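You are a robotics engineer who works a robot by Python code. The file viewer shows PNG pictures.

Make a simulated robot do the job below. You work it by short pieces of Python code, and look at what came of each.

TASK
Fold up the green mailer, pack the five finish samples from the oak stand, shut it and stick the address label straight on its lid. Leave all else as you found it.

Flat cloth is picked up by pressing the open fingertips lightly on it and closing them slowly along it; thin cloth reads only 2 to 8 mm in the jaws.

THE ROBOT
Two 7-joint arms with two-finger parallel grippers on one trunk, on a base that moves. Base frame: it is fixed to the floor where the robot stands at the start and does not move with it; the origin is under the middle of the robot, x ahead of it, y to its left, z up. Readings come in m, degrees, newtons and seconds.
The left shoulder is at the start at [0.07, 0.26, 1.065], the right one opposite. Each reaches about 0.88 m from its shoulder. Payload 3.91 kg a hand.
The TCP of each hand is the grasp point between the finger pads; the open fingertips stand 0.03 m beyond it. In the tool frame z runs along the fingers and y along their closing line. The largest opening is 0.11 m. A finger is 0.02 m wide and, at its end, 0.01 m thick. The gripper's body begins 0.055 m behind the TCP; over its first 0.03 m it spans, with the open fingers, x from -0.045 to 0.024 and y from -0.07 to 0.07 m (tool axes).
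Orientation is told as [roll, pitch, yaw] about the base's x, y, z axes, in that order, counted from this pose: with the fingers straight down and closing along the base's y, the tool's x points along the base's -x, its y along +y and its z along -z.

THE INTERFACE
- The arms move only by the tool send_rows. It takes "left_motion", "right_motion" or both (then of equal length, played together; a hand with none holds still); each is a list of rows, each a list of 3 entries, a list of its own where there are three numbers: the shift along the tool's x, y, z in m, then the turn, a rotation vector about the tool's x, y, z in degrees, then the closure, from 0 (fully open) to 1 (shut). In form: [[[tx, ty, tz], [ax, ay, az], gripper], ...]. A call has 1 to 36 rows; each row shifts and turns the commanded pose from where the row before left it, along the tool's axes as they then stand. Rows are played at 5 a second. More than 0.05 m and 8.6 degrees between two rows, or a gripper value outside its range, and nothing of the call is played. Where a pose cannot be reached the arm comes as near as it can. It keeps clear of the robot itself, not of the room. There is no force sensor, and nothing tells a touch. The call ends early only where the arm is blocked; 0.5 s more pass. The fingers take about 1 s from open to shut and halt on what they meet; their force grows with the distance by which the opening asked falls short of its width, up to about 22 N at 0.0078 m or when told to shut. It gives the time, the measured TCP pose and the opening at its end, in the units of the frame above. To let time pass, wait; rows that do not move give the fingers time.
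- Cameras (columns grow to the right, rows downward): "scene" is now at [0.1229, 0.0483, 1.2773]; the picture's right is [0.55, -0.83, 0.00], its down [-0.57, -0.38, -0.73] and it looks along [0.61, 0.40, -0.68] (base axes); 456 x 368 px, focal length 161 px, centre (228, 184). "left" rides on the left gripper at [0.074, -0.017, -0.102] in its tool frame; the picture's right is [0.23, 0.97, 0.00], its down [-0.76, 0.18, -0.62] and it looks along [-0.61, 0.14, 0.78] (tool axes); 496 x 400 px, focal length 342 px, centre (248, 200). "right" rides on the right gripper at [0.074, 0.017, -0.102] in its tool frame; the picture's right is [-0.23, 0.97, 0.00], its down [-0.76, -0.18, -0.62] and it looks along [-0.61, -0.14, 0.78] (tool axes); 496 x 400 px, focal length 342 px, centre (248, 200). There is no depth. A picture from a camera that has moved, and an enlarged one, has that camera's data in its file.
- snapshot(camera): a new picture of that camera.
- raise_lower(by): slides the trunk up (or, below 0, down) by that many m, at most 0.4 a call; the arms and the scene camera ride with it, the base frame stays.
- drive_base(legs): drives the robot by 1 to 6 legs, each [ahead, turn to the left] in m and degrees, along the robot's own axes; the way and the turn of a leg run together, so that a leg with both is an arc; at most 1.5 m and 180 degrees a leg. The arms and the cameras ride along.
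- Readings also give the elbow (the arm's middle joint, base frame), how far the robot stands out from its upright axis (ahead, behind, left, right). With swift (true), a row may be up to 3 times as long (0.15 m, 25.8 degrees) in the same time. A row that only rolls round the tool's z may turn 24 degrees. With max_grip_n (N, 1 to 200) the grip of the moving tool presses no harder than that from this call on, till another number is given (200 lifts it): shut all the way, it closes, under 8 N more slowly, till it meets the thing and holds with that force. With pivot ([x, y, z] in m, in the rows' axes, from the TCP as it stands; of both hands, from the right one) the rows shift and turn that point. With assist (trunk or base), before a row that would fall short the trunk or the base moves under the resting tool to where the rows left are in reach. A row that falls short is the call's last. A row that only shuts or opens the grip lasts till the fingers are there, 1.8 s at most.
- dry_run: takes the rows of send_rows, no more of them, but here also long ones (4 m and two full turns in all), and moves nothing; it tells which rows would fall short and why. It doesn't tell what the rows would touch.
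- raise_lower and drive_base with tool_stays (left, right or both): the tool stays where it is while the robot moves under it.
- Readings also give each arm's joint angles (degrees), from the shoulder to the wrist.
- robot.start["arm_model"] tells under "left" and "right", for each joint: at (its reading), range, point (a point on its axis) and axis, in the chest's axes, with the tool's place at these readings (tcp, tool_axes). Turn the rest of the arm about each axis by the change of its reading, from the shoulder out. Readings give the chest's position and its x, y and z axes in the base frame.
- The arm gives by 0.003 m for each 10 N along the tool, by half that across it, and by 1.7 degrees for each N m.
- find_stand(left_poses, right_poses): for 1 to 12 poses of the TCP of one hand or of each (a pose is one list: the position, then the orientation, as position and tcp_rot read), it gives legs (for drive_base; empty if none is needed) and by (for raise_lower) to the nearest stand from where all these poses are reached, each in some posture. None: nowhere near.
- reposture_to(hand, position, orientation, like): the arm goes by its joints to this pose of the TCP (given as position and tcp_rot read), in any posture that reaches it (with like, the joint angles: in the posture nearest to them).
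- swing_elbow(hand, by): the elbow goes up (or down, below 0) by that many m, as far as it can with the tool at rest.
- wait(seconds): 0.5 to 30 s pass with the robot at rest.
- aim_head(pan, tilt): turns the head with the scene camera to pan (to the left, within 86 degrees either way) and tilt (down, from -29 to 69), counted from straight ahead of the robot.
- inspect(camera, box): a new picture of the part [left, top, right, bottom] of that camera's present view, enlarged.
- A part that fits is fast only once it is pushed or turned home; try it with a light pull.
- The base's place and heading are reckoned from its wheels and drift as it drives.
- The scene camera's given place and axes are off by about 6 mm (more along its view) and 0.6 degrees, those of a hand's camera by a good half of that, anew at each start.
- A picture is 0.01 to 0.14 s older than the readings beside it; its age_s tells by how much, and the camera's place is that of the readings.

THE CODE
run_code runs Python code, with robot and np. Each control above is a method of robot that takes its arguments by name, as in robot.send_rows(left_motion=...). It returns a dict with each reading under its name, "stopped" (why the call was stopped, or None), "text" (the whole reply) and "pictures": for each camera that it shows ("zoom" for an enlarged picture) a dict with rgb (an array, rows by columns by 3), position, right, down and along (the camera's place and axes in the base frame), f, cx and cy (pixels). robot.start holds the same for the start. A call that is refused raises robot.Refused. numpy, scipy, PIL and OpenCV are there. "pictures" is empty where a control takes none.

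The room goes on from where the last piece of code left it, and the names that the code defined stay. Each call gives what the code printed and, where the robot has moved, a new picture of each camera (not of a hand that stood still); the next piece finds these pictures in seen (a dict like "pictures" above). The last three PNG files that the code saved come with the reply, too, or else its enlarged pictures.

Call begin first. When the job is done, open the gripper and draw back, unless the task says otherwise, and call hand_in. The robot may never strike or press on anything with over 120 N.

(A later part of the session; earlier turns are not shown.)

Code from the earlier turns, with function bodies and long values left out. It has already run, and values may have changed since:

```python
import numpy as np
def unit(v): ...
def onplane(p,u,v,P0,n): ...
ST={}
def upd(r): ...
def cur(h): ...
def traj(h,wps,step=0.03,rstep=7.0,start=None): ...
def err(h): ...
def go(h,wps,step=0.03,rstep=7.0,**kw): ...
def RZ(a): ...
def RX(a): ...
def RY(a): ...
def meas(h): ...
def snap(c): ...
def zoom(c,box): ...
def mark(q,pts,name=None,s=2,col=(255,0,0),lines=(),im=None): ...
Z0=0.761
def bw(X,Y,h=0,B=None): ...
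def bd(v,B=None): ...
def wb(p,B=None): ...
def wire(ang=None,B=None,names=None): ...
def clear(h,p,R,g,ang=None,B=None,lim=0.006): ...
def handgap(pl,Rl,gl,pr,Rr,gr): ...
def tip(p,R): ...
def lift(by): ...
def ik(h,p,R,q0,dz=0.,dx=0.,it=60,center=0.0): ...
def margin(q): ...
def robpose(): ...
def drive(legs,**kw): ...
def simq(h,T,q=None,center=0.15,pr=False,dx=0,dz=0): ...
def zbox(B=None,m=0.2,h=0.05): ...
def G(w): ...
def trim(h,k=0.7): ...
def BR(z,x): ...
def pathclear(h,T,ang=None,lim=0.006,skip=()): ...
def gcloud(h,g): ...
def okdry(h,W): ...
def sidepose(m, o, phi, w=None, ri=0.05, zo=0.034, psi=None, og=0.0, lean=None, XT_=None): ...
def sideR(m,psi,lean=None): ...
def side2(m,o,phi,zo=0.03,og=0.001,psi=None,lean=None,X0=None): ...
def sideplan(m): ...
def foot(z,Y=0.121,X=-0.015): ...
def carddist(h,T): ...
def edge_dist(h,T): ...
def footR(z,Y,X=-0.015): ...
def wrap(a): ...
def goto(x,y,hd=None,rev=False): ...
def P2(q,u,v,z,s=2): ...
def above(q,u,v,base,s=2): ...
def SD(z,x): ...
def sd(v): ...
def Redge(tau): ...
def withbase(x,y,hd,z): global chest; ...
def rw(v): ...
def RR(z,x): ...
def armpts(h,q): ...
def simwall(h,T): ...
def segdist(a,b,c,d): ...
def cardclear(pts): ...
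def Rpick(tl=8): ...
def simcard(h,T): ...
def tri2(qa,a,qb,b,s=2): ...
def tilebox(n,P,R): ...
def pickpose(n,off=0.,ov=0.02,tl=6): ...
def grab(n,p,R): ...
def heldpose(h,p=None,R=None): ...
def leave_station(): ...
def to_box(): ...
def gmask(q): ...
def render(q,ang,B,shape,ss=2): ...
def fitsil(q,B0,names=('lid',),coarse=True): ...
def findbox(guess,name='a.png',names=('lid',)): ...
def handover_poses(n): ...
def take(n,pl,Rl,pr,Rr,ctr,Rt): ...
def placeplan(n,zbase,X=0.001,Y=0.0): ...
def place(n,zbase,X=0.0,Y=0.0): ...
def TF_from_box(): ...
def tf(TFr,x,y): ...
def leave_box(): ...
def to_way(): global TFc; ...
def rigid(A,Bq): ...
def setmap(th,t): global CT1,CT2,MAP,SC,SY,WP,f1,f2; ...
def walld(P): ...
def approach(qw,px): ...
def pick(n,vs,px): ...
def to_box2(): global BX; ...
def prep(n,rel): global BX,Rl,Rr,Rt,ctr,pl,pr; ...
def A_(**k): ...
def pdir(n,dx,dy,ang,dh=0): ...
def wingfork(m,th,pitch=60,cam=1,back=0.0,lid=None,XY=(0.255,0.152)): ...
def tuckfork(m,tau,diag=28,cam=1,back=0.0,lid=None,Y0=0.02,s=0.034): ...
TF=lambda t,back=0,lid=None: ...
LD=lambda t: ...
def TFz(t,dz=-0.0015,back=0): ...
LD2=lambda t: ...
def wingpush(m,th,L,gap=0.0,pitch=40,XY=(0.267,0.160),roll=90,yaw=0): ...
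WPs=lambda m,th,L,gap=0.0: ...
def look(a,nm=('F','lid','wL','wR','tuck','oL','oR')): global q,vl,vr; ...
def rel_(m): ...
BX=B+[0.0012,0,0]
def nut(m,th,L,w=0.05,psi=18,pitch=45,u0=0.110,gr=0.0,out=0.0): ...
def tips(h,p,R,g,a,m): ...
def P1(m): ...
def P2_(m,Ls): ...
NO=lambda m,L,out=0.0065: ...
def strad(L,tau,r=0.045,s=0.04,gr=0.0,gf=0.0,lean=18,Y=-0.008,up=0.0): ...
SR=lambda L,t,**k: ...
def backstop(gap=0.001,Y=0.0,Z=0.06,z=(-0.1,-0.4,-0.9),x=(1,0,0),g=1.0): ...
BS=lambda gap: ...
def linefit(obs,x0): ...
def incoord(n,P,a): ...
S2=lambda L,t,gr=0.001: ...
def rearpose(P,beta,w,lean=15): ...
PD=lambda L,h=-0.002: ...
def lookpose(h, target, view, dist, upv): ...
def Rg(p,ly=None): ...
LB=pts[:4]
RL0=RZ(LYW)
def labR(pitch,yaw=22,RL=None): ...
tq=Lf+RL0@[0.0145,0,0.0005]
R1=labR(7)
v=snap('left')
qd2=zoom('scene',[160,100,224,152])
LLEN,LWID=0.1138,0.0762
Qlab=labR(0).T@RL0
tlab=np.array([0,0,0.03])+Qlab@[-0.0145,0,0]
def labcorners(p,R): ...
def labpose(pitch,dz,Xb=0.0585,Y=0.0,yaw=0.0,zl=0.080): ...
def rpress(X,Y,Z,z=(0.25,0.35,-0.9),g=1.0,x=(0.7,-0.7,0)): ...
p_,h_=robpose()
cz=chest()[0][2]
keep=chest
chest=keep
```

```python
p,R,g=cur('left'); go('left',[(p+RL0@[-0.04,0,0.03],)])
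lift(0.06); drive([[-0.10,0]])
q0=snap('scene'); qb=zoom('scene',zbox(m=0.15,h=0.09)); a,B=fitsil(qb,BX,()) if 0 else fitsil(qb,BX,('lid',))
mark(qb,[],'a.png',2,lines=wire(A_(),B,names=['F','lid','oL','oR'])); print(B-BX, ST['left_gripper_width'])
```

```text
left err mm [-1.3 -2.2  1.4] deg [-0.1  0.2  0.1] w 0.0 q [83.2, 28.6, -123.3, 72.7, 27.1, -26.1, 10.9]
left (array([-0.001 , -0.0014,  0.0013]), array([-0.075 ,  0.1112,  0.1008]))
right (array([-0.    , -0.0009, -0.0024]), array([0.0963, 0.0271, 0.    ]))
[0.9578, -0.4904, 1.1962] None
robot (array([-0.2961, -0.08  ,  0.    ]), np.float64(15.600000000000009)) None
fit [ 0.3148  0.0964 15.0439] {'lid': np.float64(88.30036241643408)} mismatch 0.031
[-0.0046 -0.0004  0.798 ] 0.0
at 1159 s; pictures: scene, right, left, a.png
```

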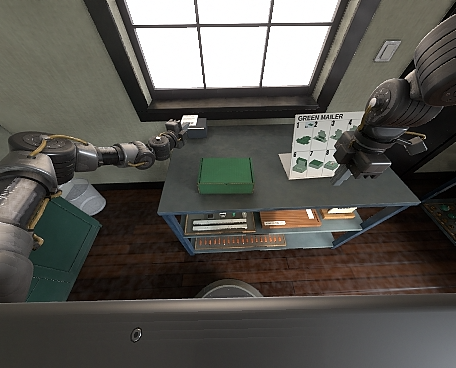

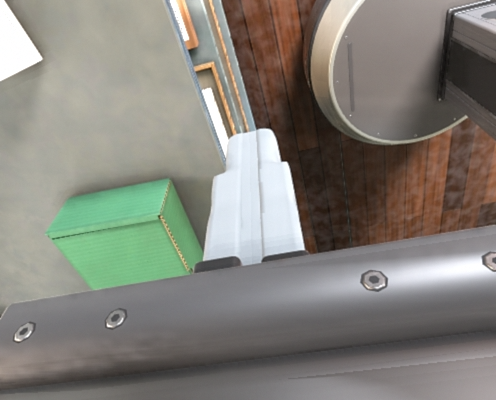

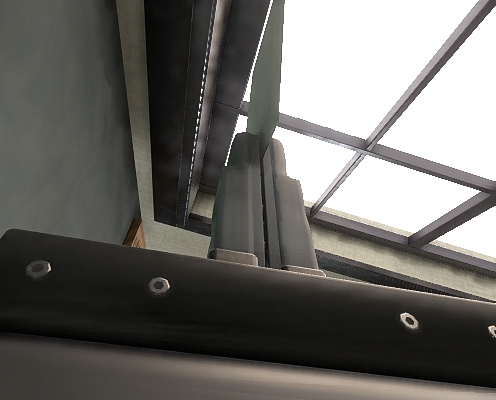

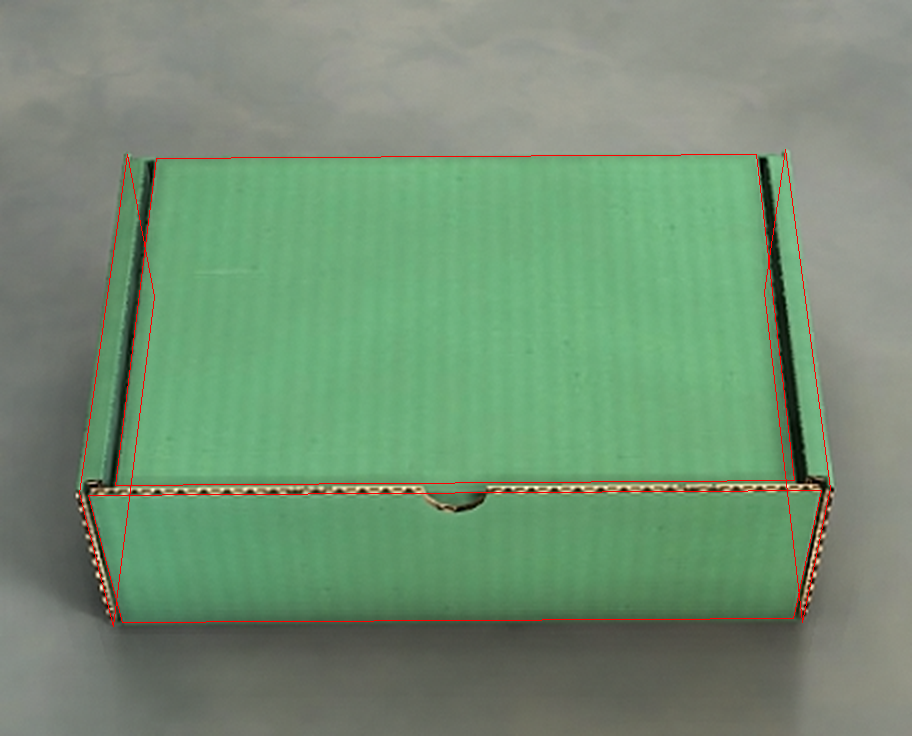

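```python
BX=B+[0.001,0,0]
PT=8.0
Wl=[(labpose(PT,0.05)[0]+bd([0.10,0.09,0]),labpose(PT,0)[1]),labpose(PT,0.045),labpose(PT,0.027)]
print(simq('left',traj('left',Wl)),pathclear('left',traj('left',Wl),lim=0.025)); assert okdry('left',Wl+[labpose(PT,0)])
go('left',Wl,step=0.02); print(trim('left')); go('left',[labpose(PT,0.025)])
VR=lookpose('right',bw(0,0,0.085),bd([0.12,0.35,-1]),0.29,bd([0.2,-1,0]))
print(np.round(wb(VR[0]),3),simq('right',traj('right',[VR])),simcard('right',traj('right',[VR])),handgap(*cur('left'),*VR,0.0))
assert okdry('right',[VR]); go('right',[VR+(0.0,)]); upd(robot.wait(seconds=0.5))
vr=snap('right'); LC=labcorners(*meas('left')); mark(vr,LC,'a.png',2,lines=wire(names=['F','lid']))
qb=zoom('scene',zbox(m=0.15,h=0.11)); mark(qb,LC,'b.png',2,lines=wire(names=['F','lid']))
```

```text
(22, np.float64(0.0), array([  50.,   20., -104.,  102.,   60.,  -44.,  -52.])) {'oL': (11.3, 'body', 6), 'tL': (11.3, 'body', 6), 'iL': (11.8, 'body', 6), 'F': (10.3, 'body', 8), 'eFL': (16.2, 'body', 6), 'lid': (11.8, 'body', 8), 'tuck': (11.8, 'body', 8), 'wL': (13.9, 'body', 7)}
left dry: every row is in reach
left err mm [ 4.9 -0.7  0.1] deg [ 0.2 -0.1 -0.1] w 0.0 q [58.9, 17.1, -117.8, 100.4, 68.0, -48.8, -45.4]
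[ 3.6 -0.9  0.2]
left err mm [-0.7 -0.1  0.8] deg [ 0.2 -0.1 -0.1] w 0.0 q [58.5, 17.3, -118.0, 100.6, 68.6, -48.5, -45.9]
[-0.019 -0.025  0.252] (12, np.float64(0.0), array([ 112.,   -9., -123.,   62.,  -68.,   30.,   62.])) (np.float64(0.35), np.float64(0.263), 12, array([ 113.,   -9., -125.,   63.,  -66.,   30.,   63.])) (59, 'body', 'f+')
right dry: every row is in reach
right err mm [-0.6 -0.7 -1.4] deg [-0.2 -0.  -0. ] w 0.1097 q [112.6, -9.0, -123.8, 62.8, -67.3, 29.9, 62.2]
at 1167 s; pictures: scene, right, left, a.png, b.png
```

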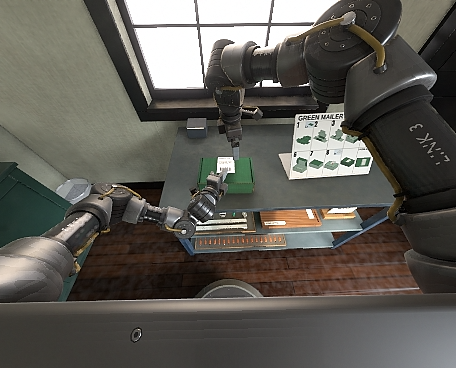

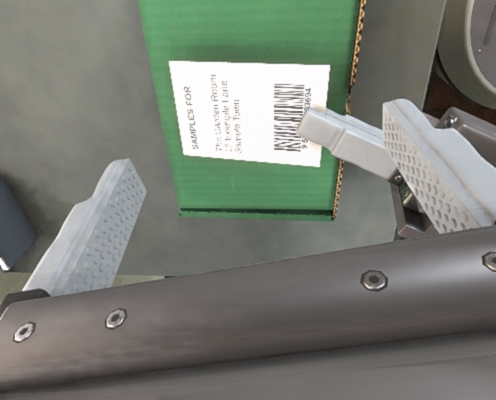

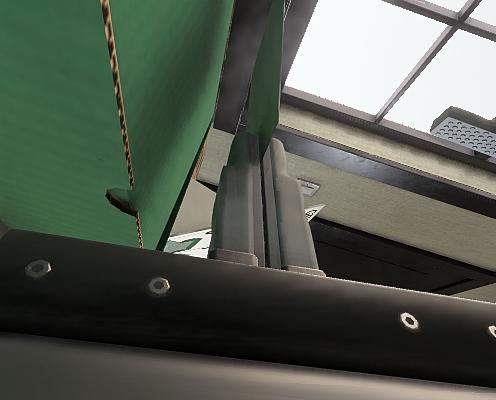

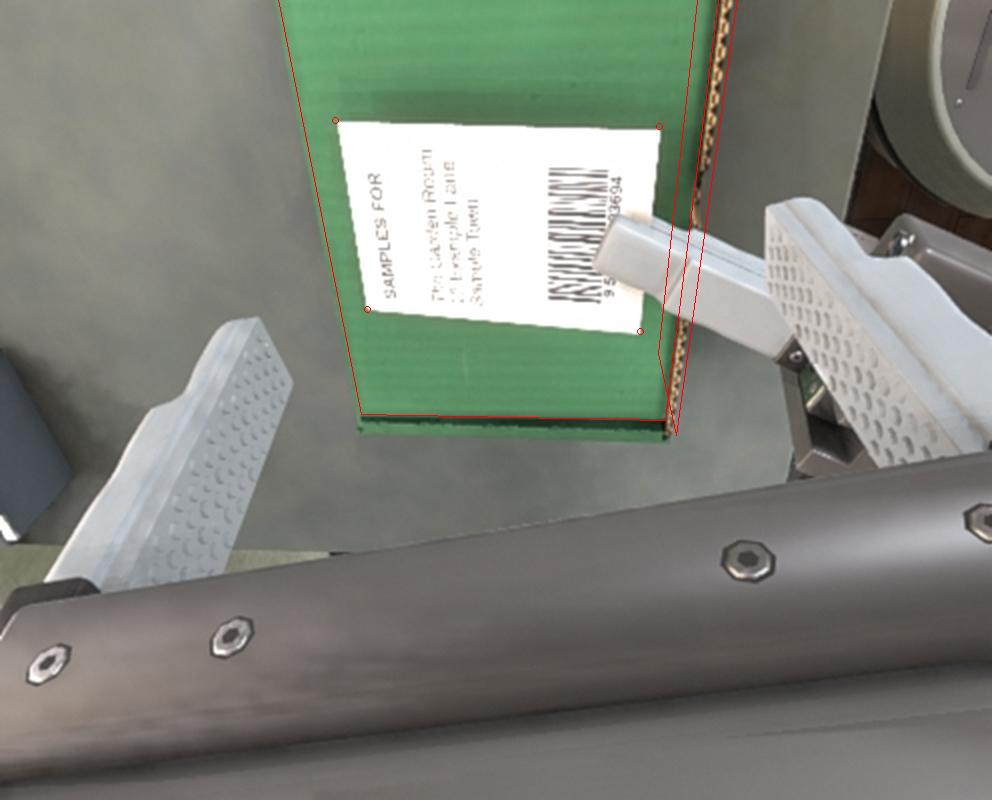

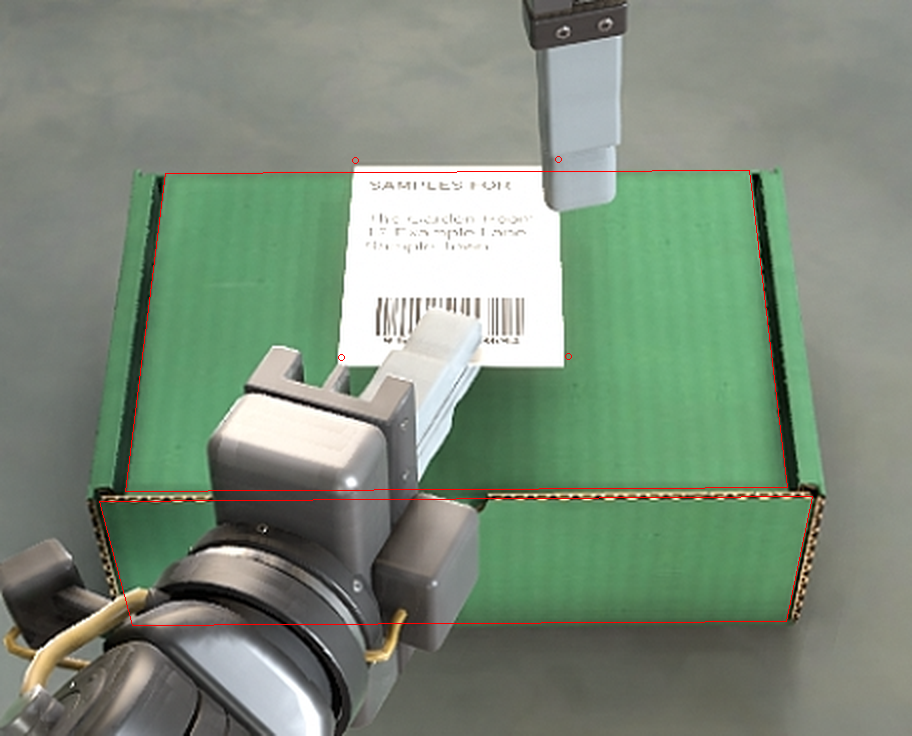

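```python
pm,Rm=meas('left'); nL=(Rm@Qlab)[:,2]
Lp=[wb(onplane(vr,u/2,v_/2,LC[0],nL)) for u,v_ in((366,310),(338,121),(660,128),(641,332))]
print(np.round(Lp,4),np.round([wb(x) for x in LC],4))
ang2=lambda a_1,b_1: np.degrees(np.arctan2((a_1-b_1)[1],(a_1-b_1)[0]))
print('label long',ang2(Lp[0],Lp[3]),ang2(Lp[1],Lp[2]),'short',ang2(Lp[0],Lp[1])-90,ang2(Lp[3],Lp[2])-90)
zr=Z0+0.079
bp=lambda u,v_,z=zr: wb(P2(vr,u,v_,z))
fr=[bp(725,0),bp(669,432)]; bk=[bp(278,0),bp(360,415)]; lf=[bp(362,415),bp(665,420)]; lo=[bp(360,434),bp(670,441)]
print(np.round(fr,4),ang2(fr[1],fr[0])-90,np.round(bk,4),ang2(bk[1],bk[0])-90,np.round(lf,4),ang2(lf[0],lf[1]),np.round(lo,4),ang2(lo[0],lo[1]))
```

```text
[[ 0.058   0.0381  0.1061]
 [ 0.0561 -0.0382  0.1063]
 [-0.0557 -0.0376  0.1215]
 [-0.0556  0.0381  0.1215]] [[ 0.0574  0.0378  0.1061]
 [ 0.0572 -0.0384  0.1061]
 [-0.0555 -0.0381  0.1215]
 [-0.0554  0.0381  0.1215]]
label long -0.033311671395329256 -0.3359272510089422 short -1.4121130617275668 -0.11161280261705997
[[-0.0785 -0.0686  0.079 ]
 [-0.0787  0.1202  0.079 ]] 0.060051277039647744 [[ 0.0802 -0.0741  0.079 ]
 [ 0.0805  0.1148  0.079 ]] -0.10231793932229039 [[ 0.0795  0.1147  0.079 ]
 [-0.076   0.1127  0.079 ]] 0.7415413507260916 [[ 0.0826  0.1276  0.079 ]
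 [-0.0798  0.126   0.079 ]] 0.5465771323826726
at 1167 s; pictures: none, as the robot has not moved
```

```python
LP=lambda dz,pt=PT: labpose(pt,dz,Xb=0.0588,Y=-0.0003,yaw=0.4)
RP=lambda X,Z,Y=0.0,w=0.036: rpress(X,Y,Z,(0.3,0,-0.95),G(w),(1,0,0))
Wr=[RP(0.05,0.19),RP(0.05,0.135)]
T=traj('right',Wr+[RP(0.049,0.081)]); print(simq('right',T),min(handgap(*cur('left'),*t) for t in T[::2]),handgap(*LP(0),1.0,*RP(0.049,0.081)),okdry('right',Wr+[RP(0.049,0.081)]))
print(np.round(wb(RP(0.049,0.081)[0]+RP(0.049,0.081)[1][:,2]*0.03),4))
```

```text
right dry: every row is in reach
(9, np.float64(0.0), array([  91.,  -14., -121.,   39.,  -61.,    9.,  -29.])) (68, 'body', 'f+') (66, 'f+', 'bulge') True
[ 0.0585 -0.      0.084 ]
at 1167 s; pictures: scene
```

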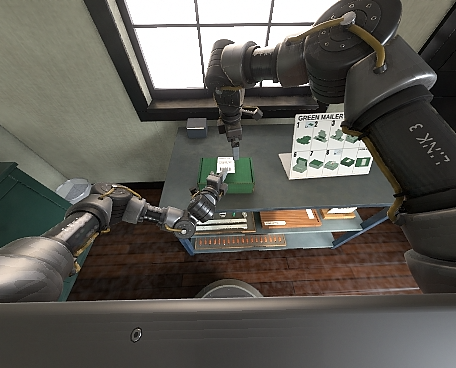

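```python
go('left',[LP(0.012)],step=0.01); print(trim('left')); go('left',[LP(0.005)])
go('right',[RP(0.046,0.19),RP(0.046,0.11)]); print(trim('right')); go('right',[RP(0.046,0.105)],quiet=True)
upd(robot.wait(seconds=0.5))
LC=labcorners(*meas('left'))
vl=zoom('left',[170,0,370,161]); mark(vl,LC+[bw(0.0588,-0.038,0.080),bw(0.0588,0.038,0.080)],'a.png',2)
vr=snap('right'); mark(vr,LC,'c.png',2,lines=wire(names=['F','lid']))
qb=zoom('scene',zbox(m=0.15,h=0.11)); mark(qb,LC,'b.png',2,lines=wire(names=['F','lid']))
```

```text
left err mm [-1.4  0.3  1.5] deg [0.  0.3 0. ] w 0.0 q [57.2, 16.7, -117.7, 98.8, 68.2, -48.0, -45.1]
[-0.7 -0.4  1.3]
left err mm [-0.1 -0.3 -0.9] deg [ 0.1 -0.1 -0. ] w 0.0 q [56.4, 16.4, -117.9, 97.2, 68.3, -46.7, -44.6]
right err mm [ 0.4  1.5 -0.9] deg [-0.5  0.2 -0.1] w 0.0358 q [96.2, -13.9, -124.9, 44.6, -59.5, 13.8, -23.7]
[ 0.3  1.6 -0.8]
at 1173 s; pictures: scene, right, left, a.png, c.png, b.png
```

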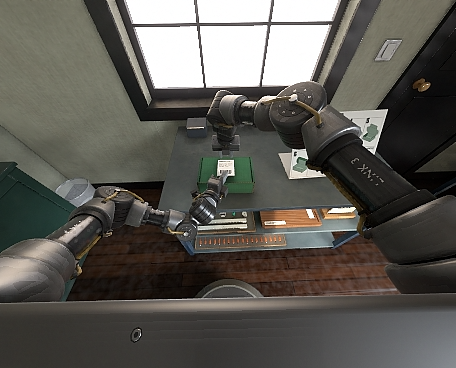

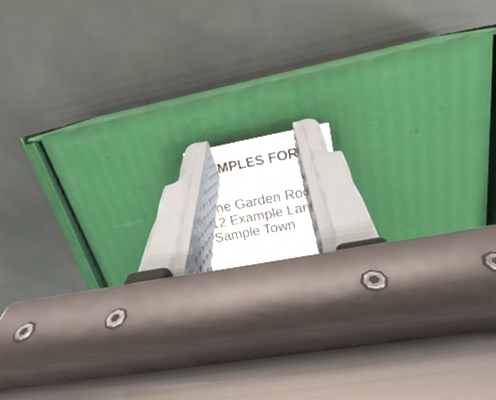

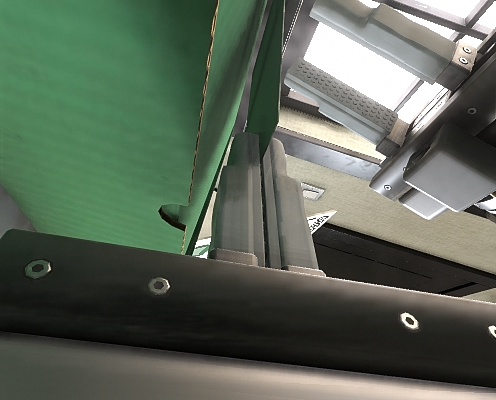

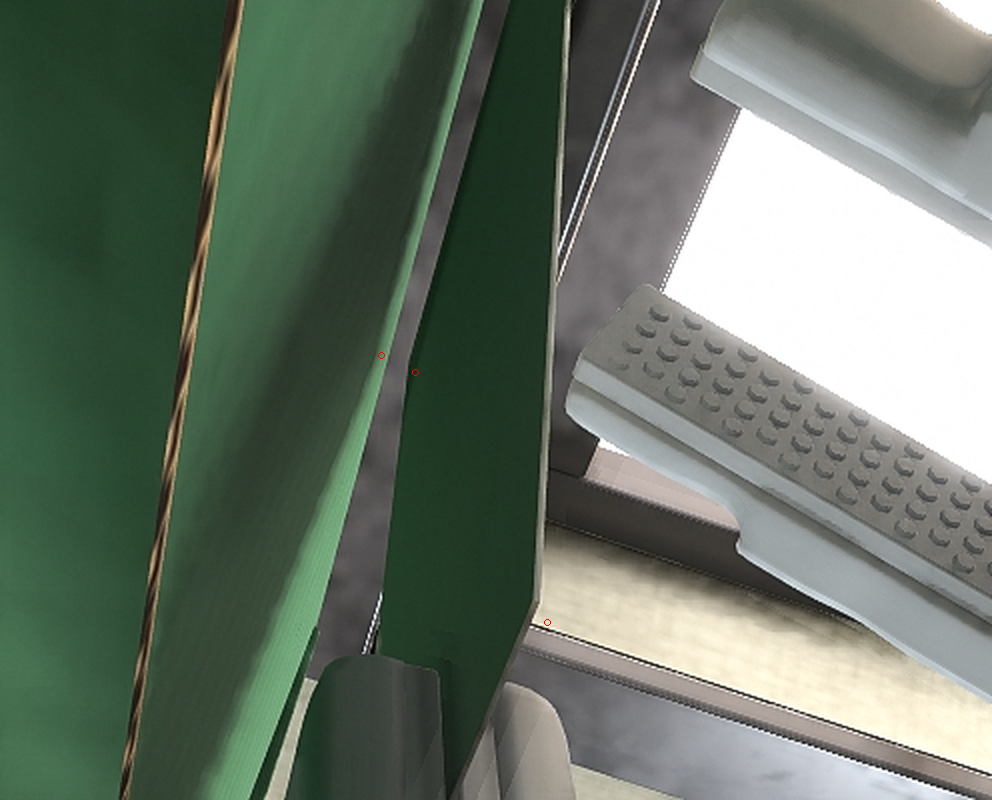

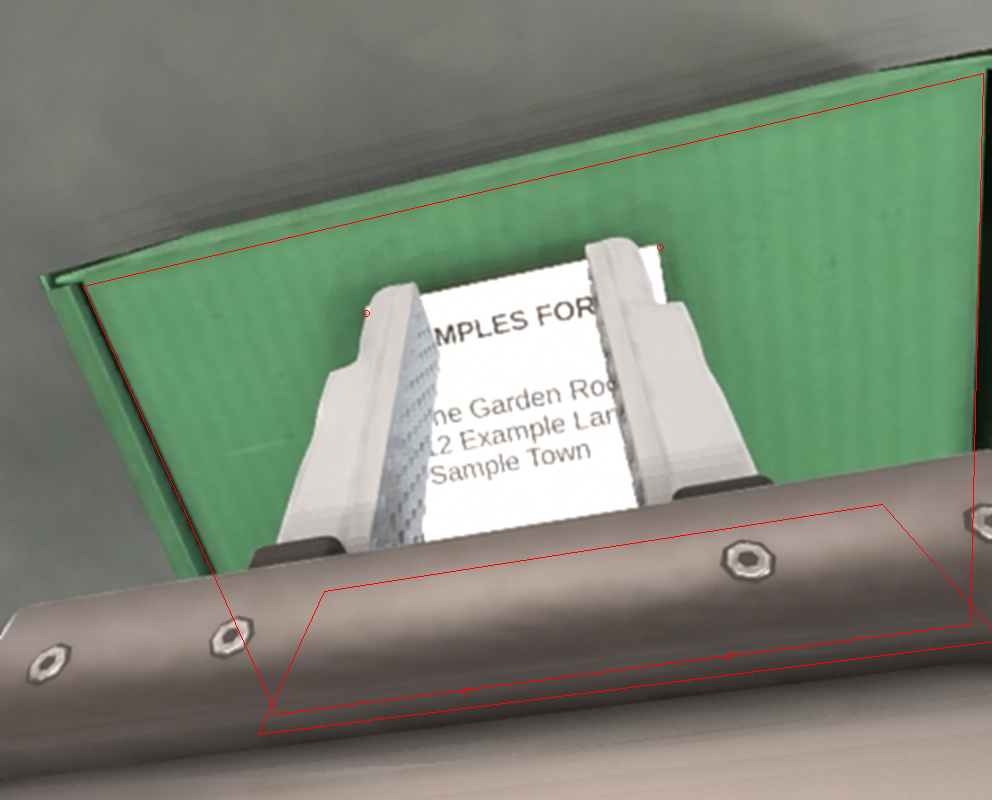

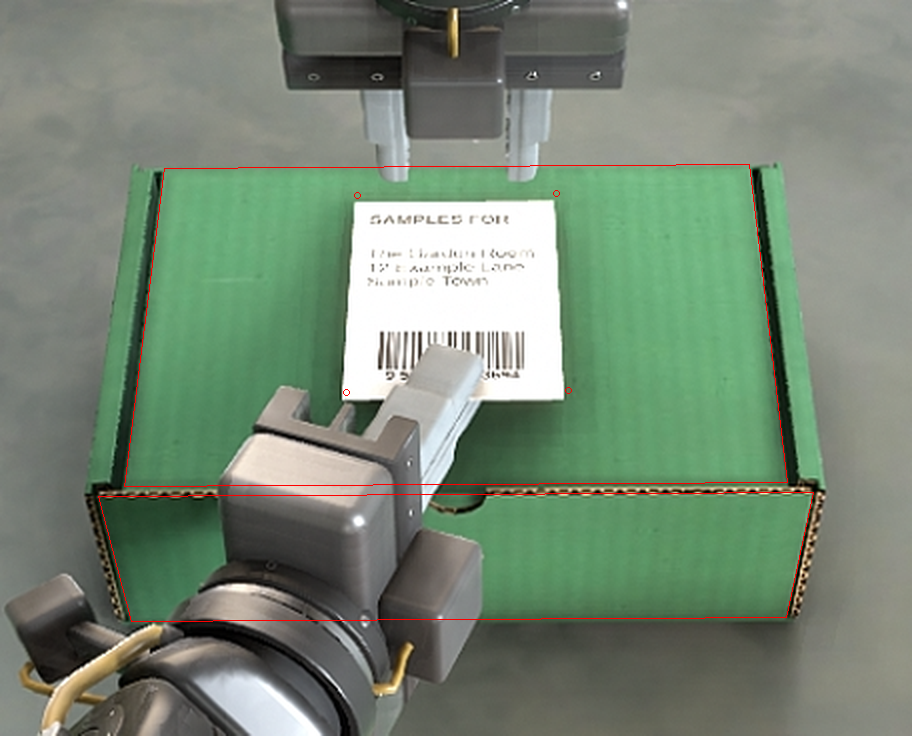

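```python
PT=7.0
go('left',[LP(0.0025,7)+(None,3),LP(0.0005,7)+(None,3)])
upd(robot.wait(seconds=0.5))
def lview():
    global vl,vr,qb,LC
    LC=labcorners(*meas('left'))
    vl=zoom('left',[150,0,400,202]); mark(vl,[bw(0.0588,-0.038,0.080),bw(0.0588,0.038,0.080)],'a.png',2)
    qb=zoom('scene',zbox(m=0.15,h=0.11)); mark(qb,[],'b.png',2)
lview()
```

```text
left err mm [-0.5  0.7 -1. ] deg [ 0.1 -0.1 -0.1] w 0.0 q [53.8, 16.6, -115.7, 95.6, 67.7, -43.9, -45.9]
at 1174 s; pictures: scene, left, a.png, b.png
```

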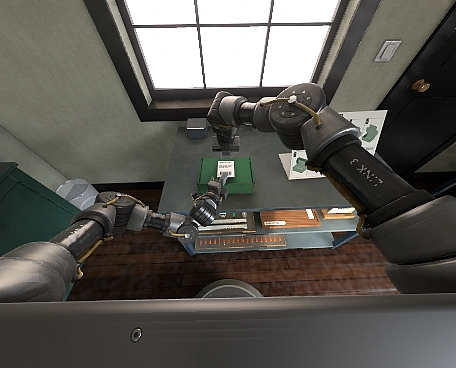

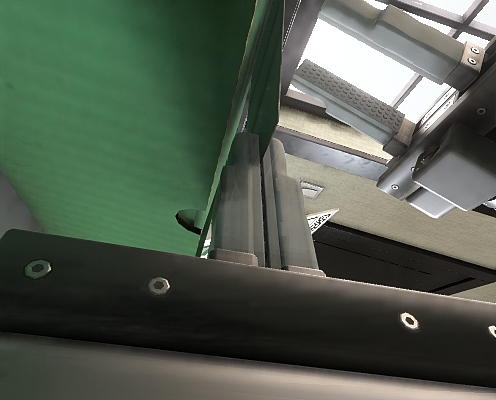

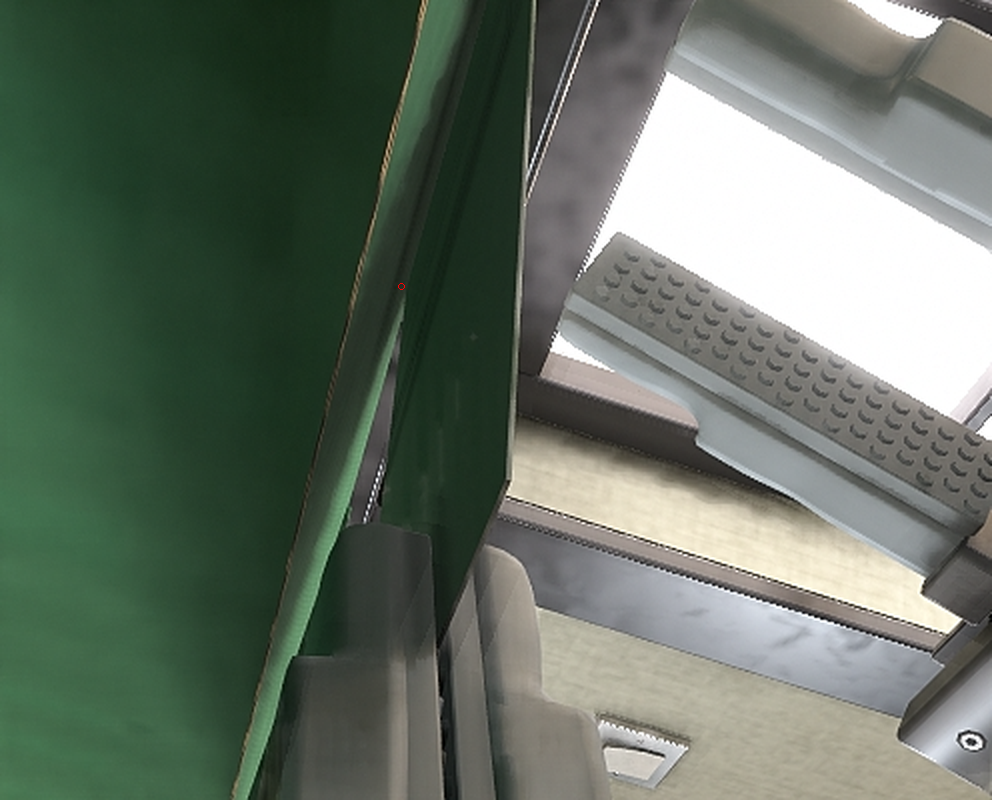

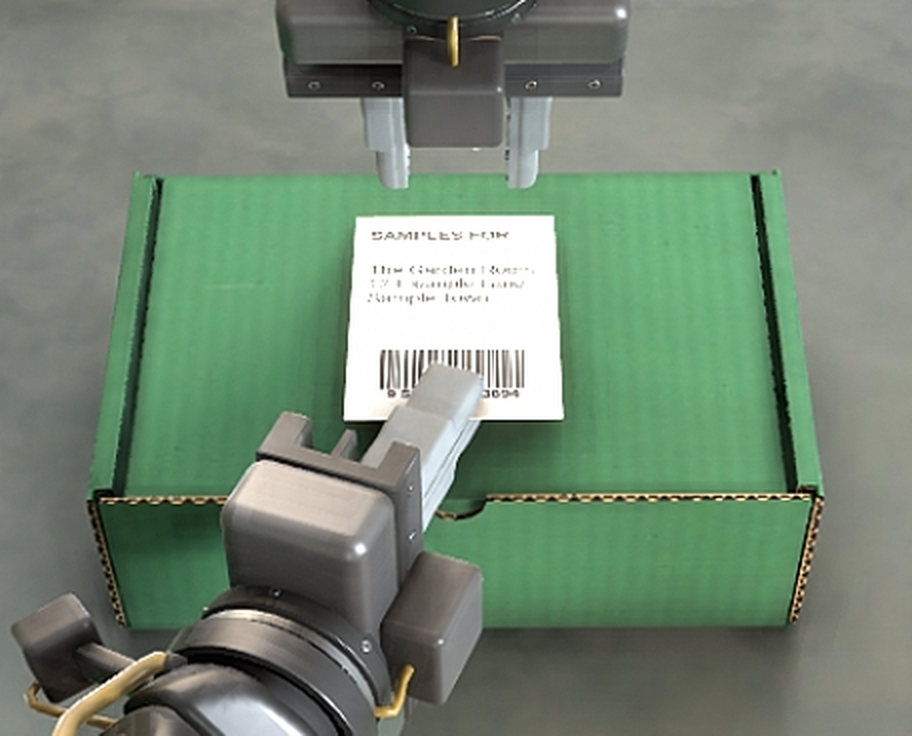

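```python
go('right',[RP(0.046,0.092)+(3,)]); print(trim('right'))
go('right',[RP(0.046,0.086)+(3,)]); go('right',[RP(0.046,0.0835)+(3,)]); print('left',err('left'))
lview()
```

```text
right err mm [ 0.8  0.7 -0.8] deg [ 0.1 -0.1 -0. ] w 0.0358 q [94.1, -13.4, -125.1, 44.9, -57.7, 11.6, -23.4]
[ 0.1  0.1 -0. ]
right err mm [ 1.5  0.4 -0.4] deg [ 0.1 -0.1 -0. ] w 0.0358 q [93.3, -13.7, -125.5, 44.0, -57.2, 11.6, -23.6]
right err mm [ 0.5 -0.8  0.5] deg [ 0.1 -0.1 -0. ] w 0.0358 q [93.2, -13.4, -125.3, 44.5, -57.1, 11.2, -23.5]
left (array([-0.0005,  0.0006, -0.0009]), array([ 0.1053, -0.1072, -0.0882]))
at 1177 s; pictures: scene, right, a.png, b.png
```

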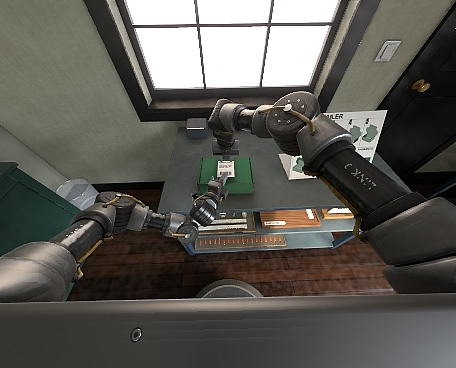

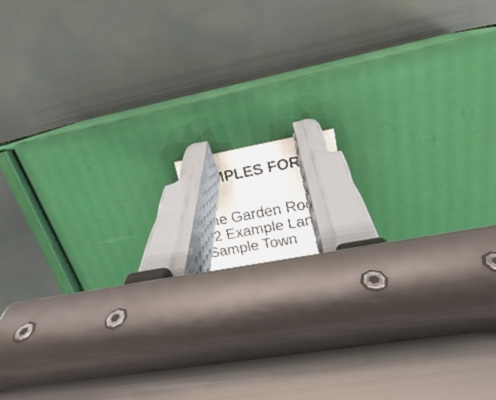

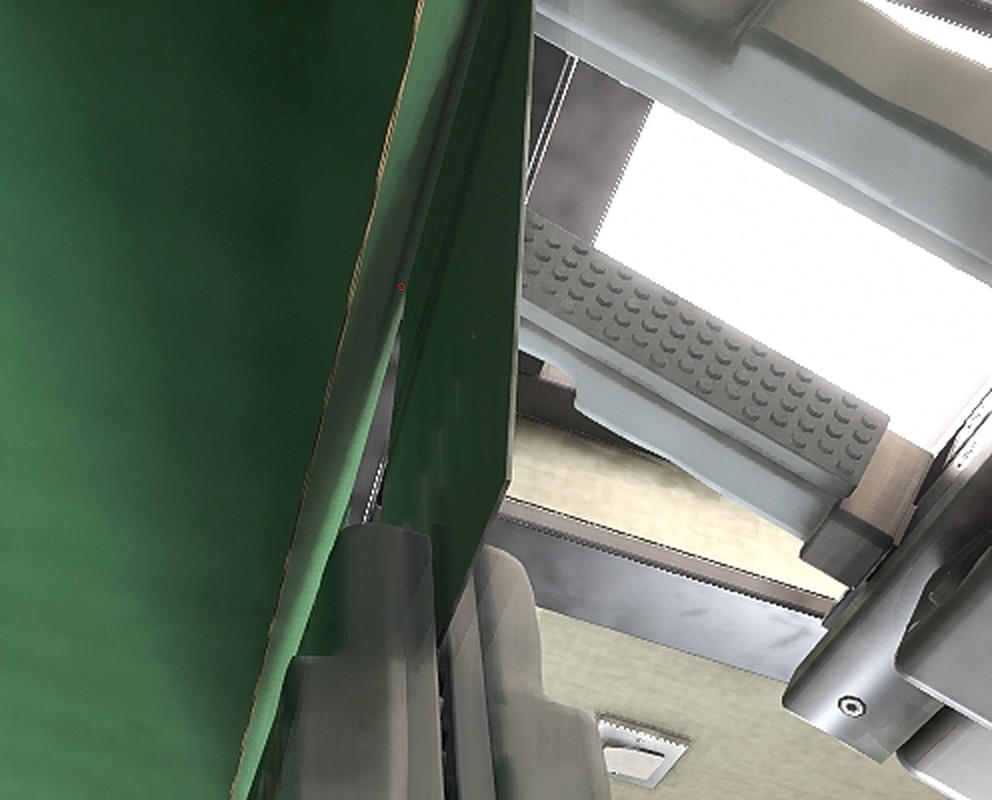

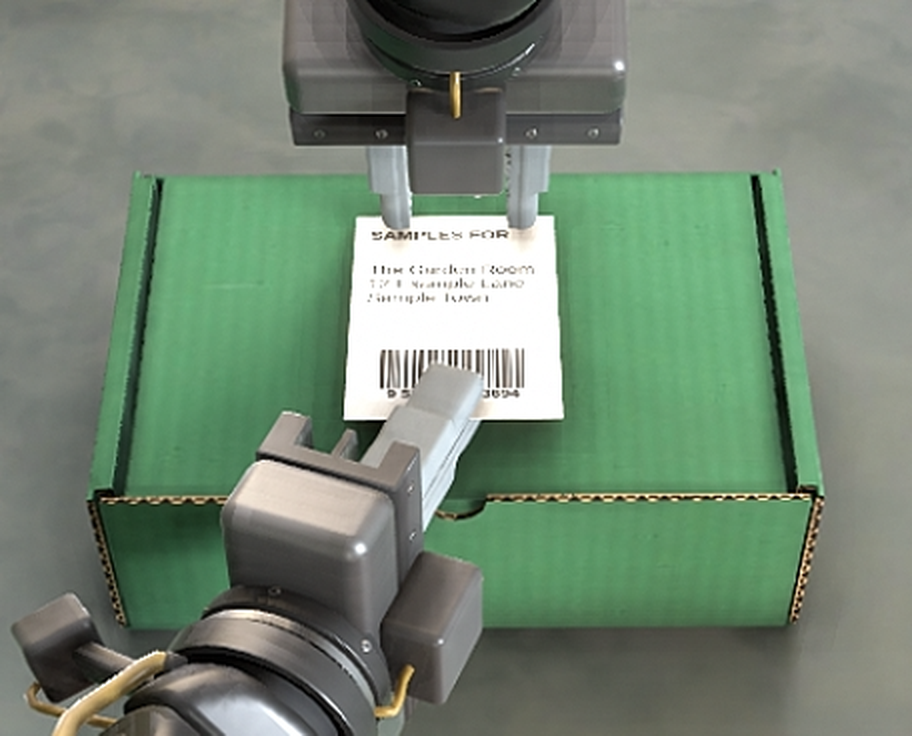

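```python
for Z in(0.082,0.081):
    go('right',[RP(0.046,Z)+(3,)]); print('left',err('left'),ST['left_joint angles'])
lview()
```

```text
right err mm [ 0.6 -0.5  1.4] deg [ 0.1 -0.1 -0. ] w 0.0358 q [93.0, -13.5, -125.5, 44.2, -57.0, 11.3, -23.6]
left (array([-0.0005,  0.0006, -0.0009]), array([ 0.1053, -0.1072, -0.0882])) [53.8, 16.6, -115.7, 95.7, 67.7, -43.9, -45.9]
right err mm [ 1.1 -0.7  0.8] deg [ 0.1 -0.1 -0. ] w 0.0358 q [92.9, -13.6, -125.5, 43.9, -57.0, 11.3, -23.6]
left (array([-0.0006,  0.0007, -0.001 ]), array([ 0.1053, -0.1072, -0.0882])) [53.8, 16.6, -115.7, 95.6, 67.7, -43.9, -45.9]
at 1179 s; pictures: scene, a.png, b.png
```

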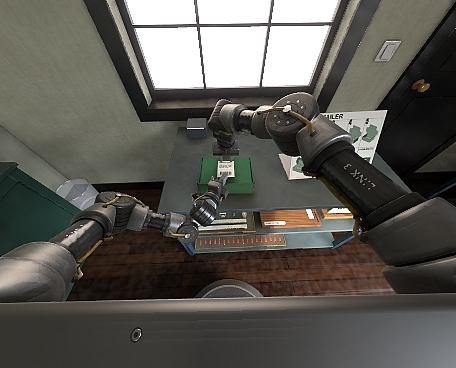

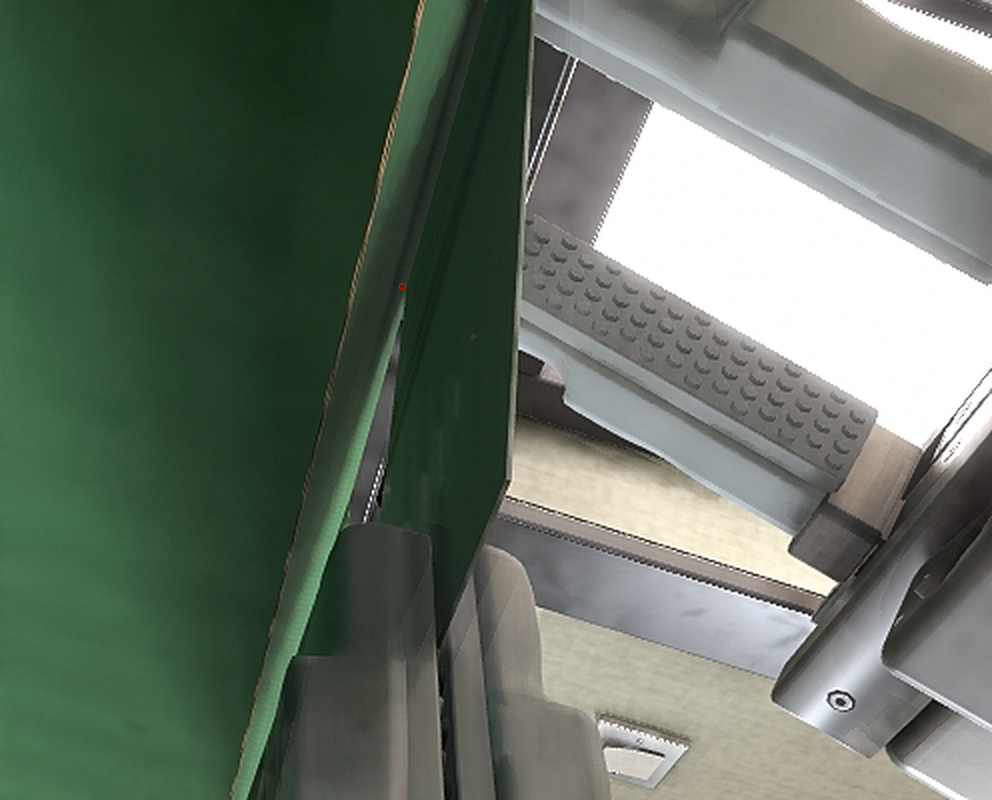

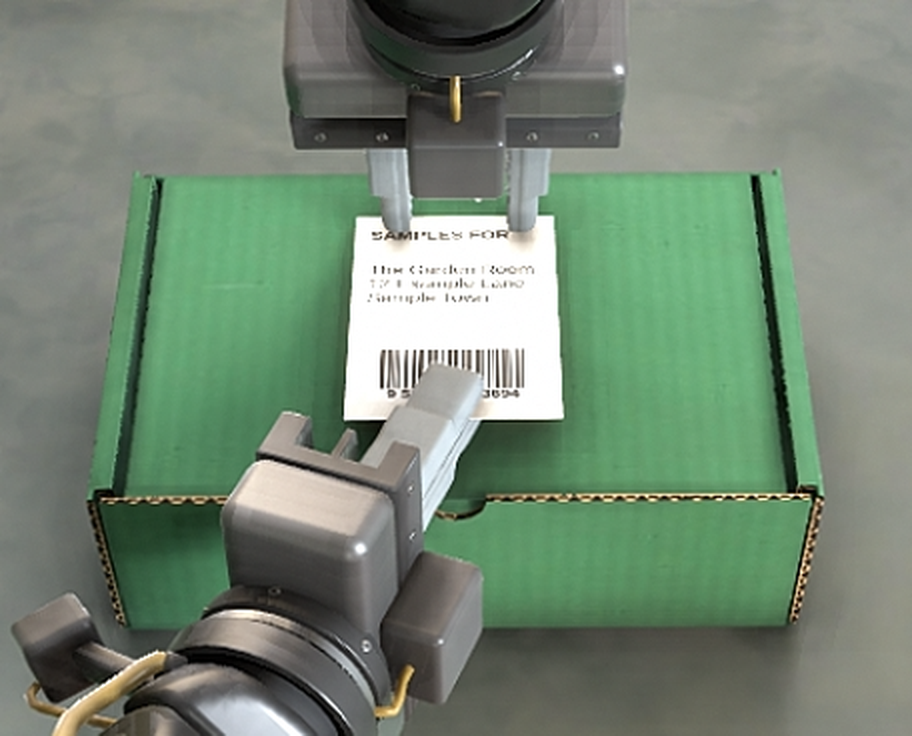

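```python
for Z in(0.0795,0.078):
    go('right',[RP(0.046,Z)+(3,)]); e=err('right'); print('left',err('left'),ST['left_joint angles'])
    if e[0][2]>0.0017: break
print(Z); lview()
```

```text
right err mm [ 0.9 -0.6  2.1] deg [ 0.  -0.1 -0. ] w 0.0358 q [92.8, -13.8, -125.7, 43.5, -57.1, 11.7, -23.8]
left (array([-0.0008,  0.0006, -0.001 ]), array([ 0.1053, -0.1072, -0.0882])) [53.8, 16.6, -115.7, 95.7, 67.7, -43.9, -45.9]
0.0795
at 1179 s; pictures: scene, a.png, b.png
```

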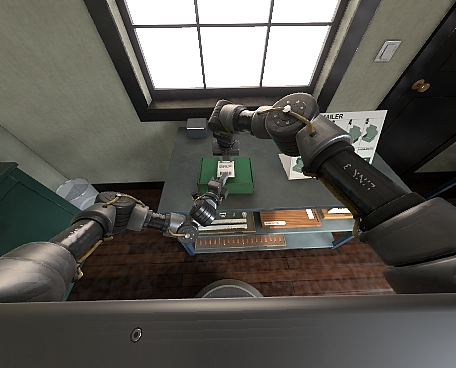

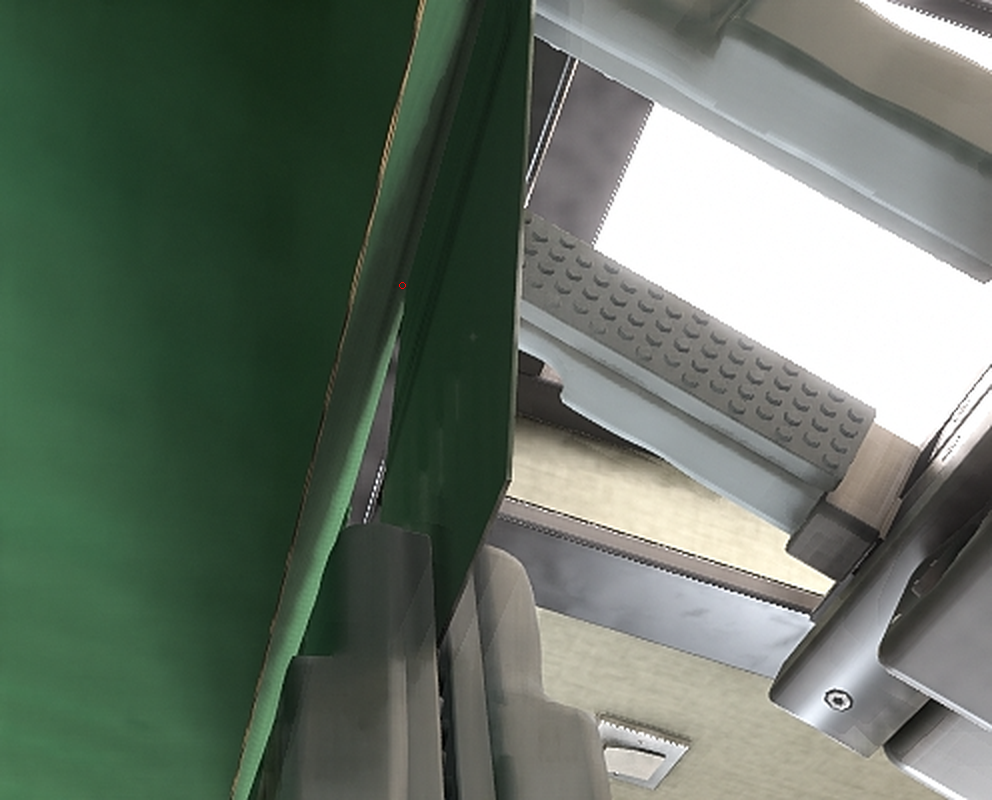

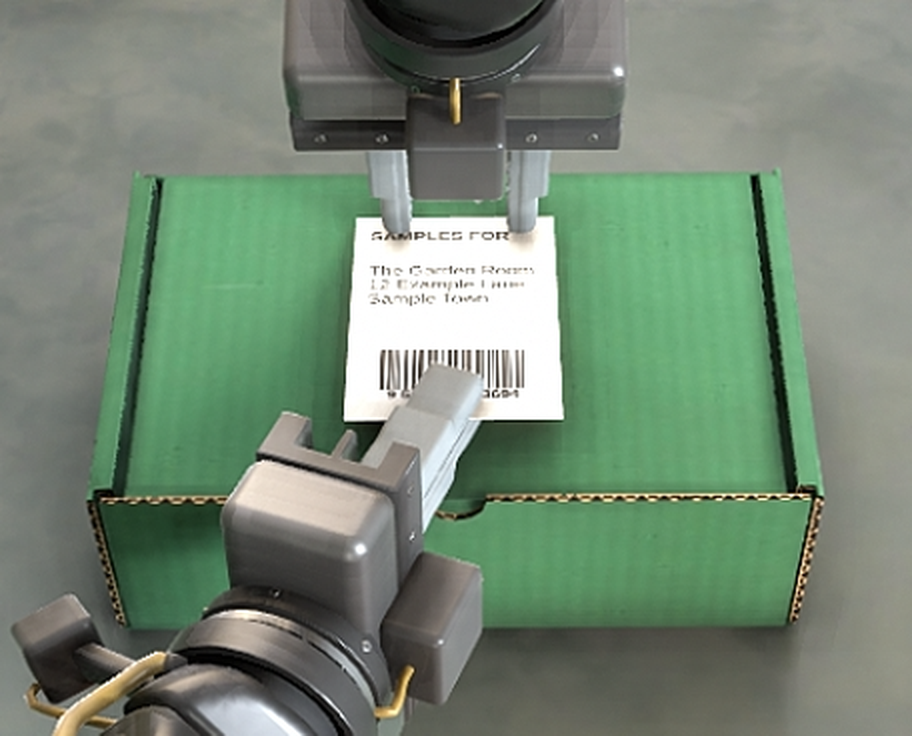

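```python
p,R,g=cur('left')
go('left',[(p+[0,0,0.0015],None,G(0.005),3),(None,None,None,2)])
go('left',[(p+bd([-0.008,0,0.0015]),None,None,3),(p+bd([-0.016,0,0.001]),None,None,3),(p+bd([-0.028,0,0.001]),None,None,4)])
upd(robot.wait(seconds=0.5)); print('right',err('right'))
lview()
```

```text
left err mm [-1.6  1.4 -0.1] deg [ 0.1 -0.1 -0.1] w 0.0042 q [53.8, 16.7, -115.6, 95.9, 67.7, -44.0, -46.0]
left err mm [-0.6 -0.5  0.7] deg [ 0.   0.  -0.1] w 0.0041 q [46.7, 17.8, -108.9, 100.4, 69.4, -40.7, -56.8]
right (array([-0.0001, -0.0018,  0.0003]), array([ 0.1261,  0.2672, -0.0841]))
at 1184 s; pictures: scene, left, a.png, b.png
```

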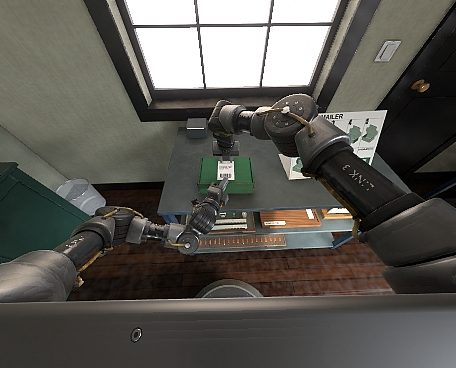

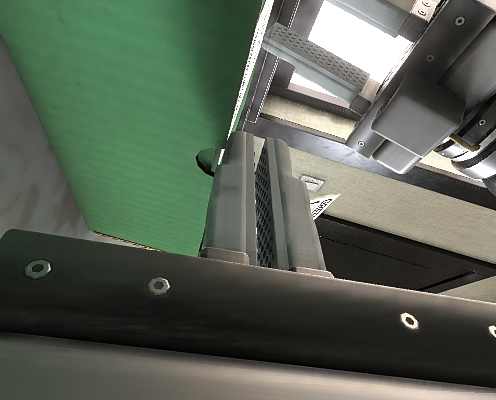

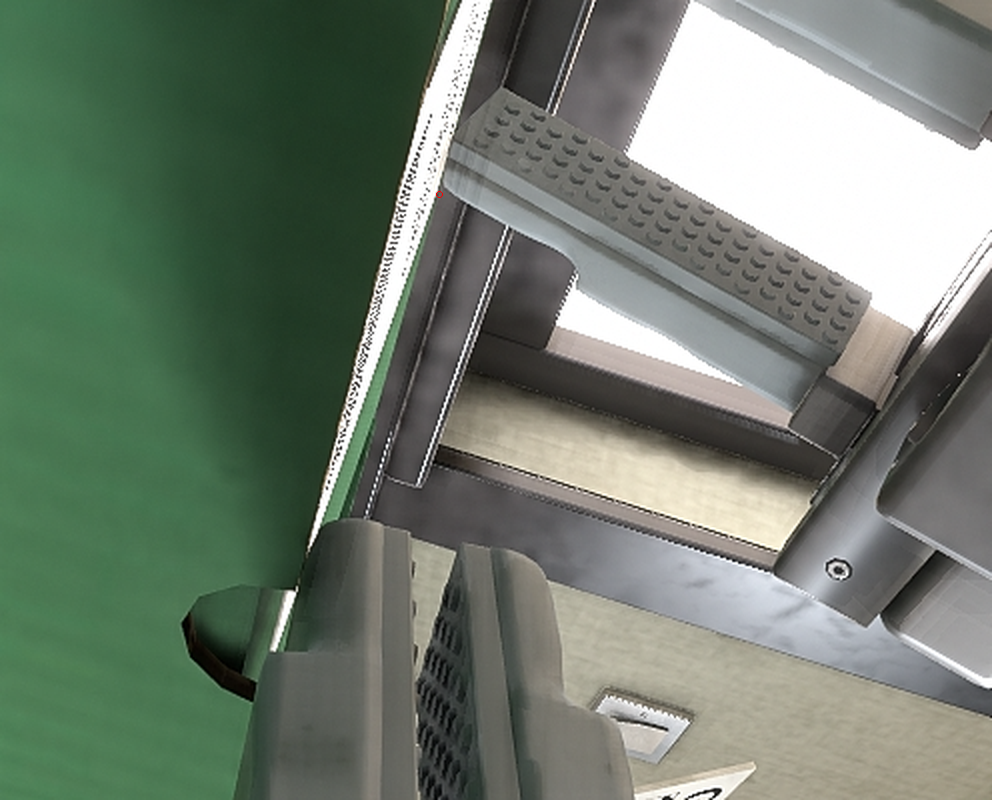

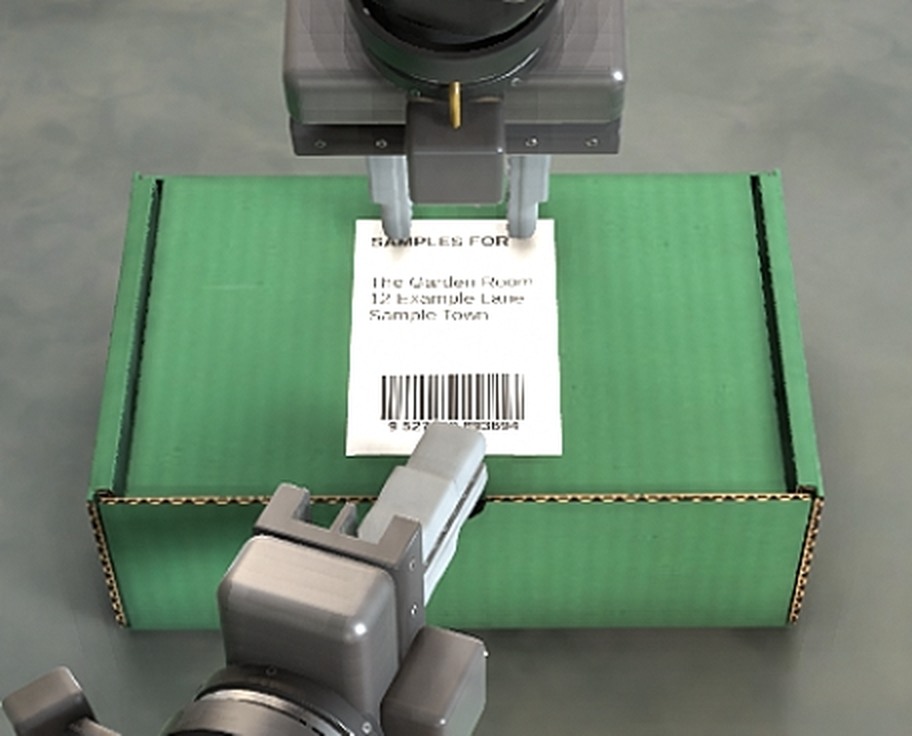

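```python
p,R,g=cur('left')
Rw=BR([0.6,-0.45,-0.65],[0.4,0.9,-0.2])
Wl=[(p+bd([-0.005,0.005,0.035]),),(p+bd([0,0.10,0.08]),),(tip(bw(-0.02,0.26,0.19),Rw),Rw,0.0)]
T=traj('left',Wl); print(simq('left',T),pathclear('left',T,lim=0.02),min(handgap(*t,*cur('right')) for t in T[::2])); assert okdry('left',Wl)
go('left',Wl,step=0.02)
def pressat(X,Z,Y=0.0,w=0.036,lift_first=True):
    if lift_first:
        p,R,g=cur('right'); go('right',[(p+[0,0,0.012],None,None,2),RP(X,0.092,Y,w)+(4,),RP(X,0.083,Y,w)+(2,)],quiet=True)
    go('right',[RP(X,Z,Y,w)+(3,),(None,None,None,5)])
pressat(0.046,0.0765,lift_first=False)
qb=zoom('scene',zbox(m=0.15,h=0.11)); mark(qb,[],'b.png',2)
```

```text
(16, np.float64(0.0), array([ 85.,  59., -94., 109., -34., -13.,  21.])) {'F': (19.1, 'f-', 0), 'lid': (19.6, 'f-', 0)} (53, 'f+', 'bulge')
left dry: every row is in reach
left err mm [-2.2  0.9 -1.5] deg [-0.1 -0.2  0.1] w 0.1098 q [100.2, 58.1, -114.8, 110.9, -24.6, -10.9, 25.9]
right err mm [ 0.  -1.6  3.1] deg [ 0.1  0.  -0.1] w 0.0358 q [93.8, -13.6, -125.2, 44.2, -57.8, 12.0, -23.7]
at 1189 s; pictures: scene, left, b.png
```

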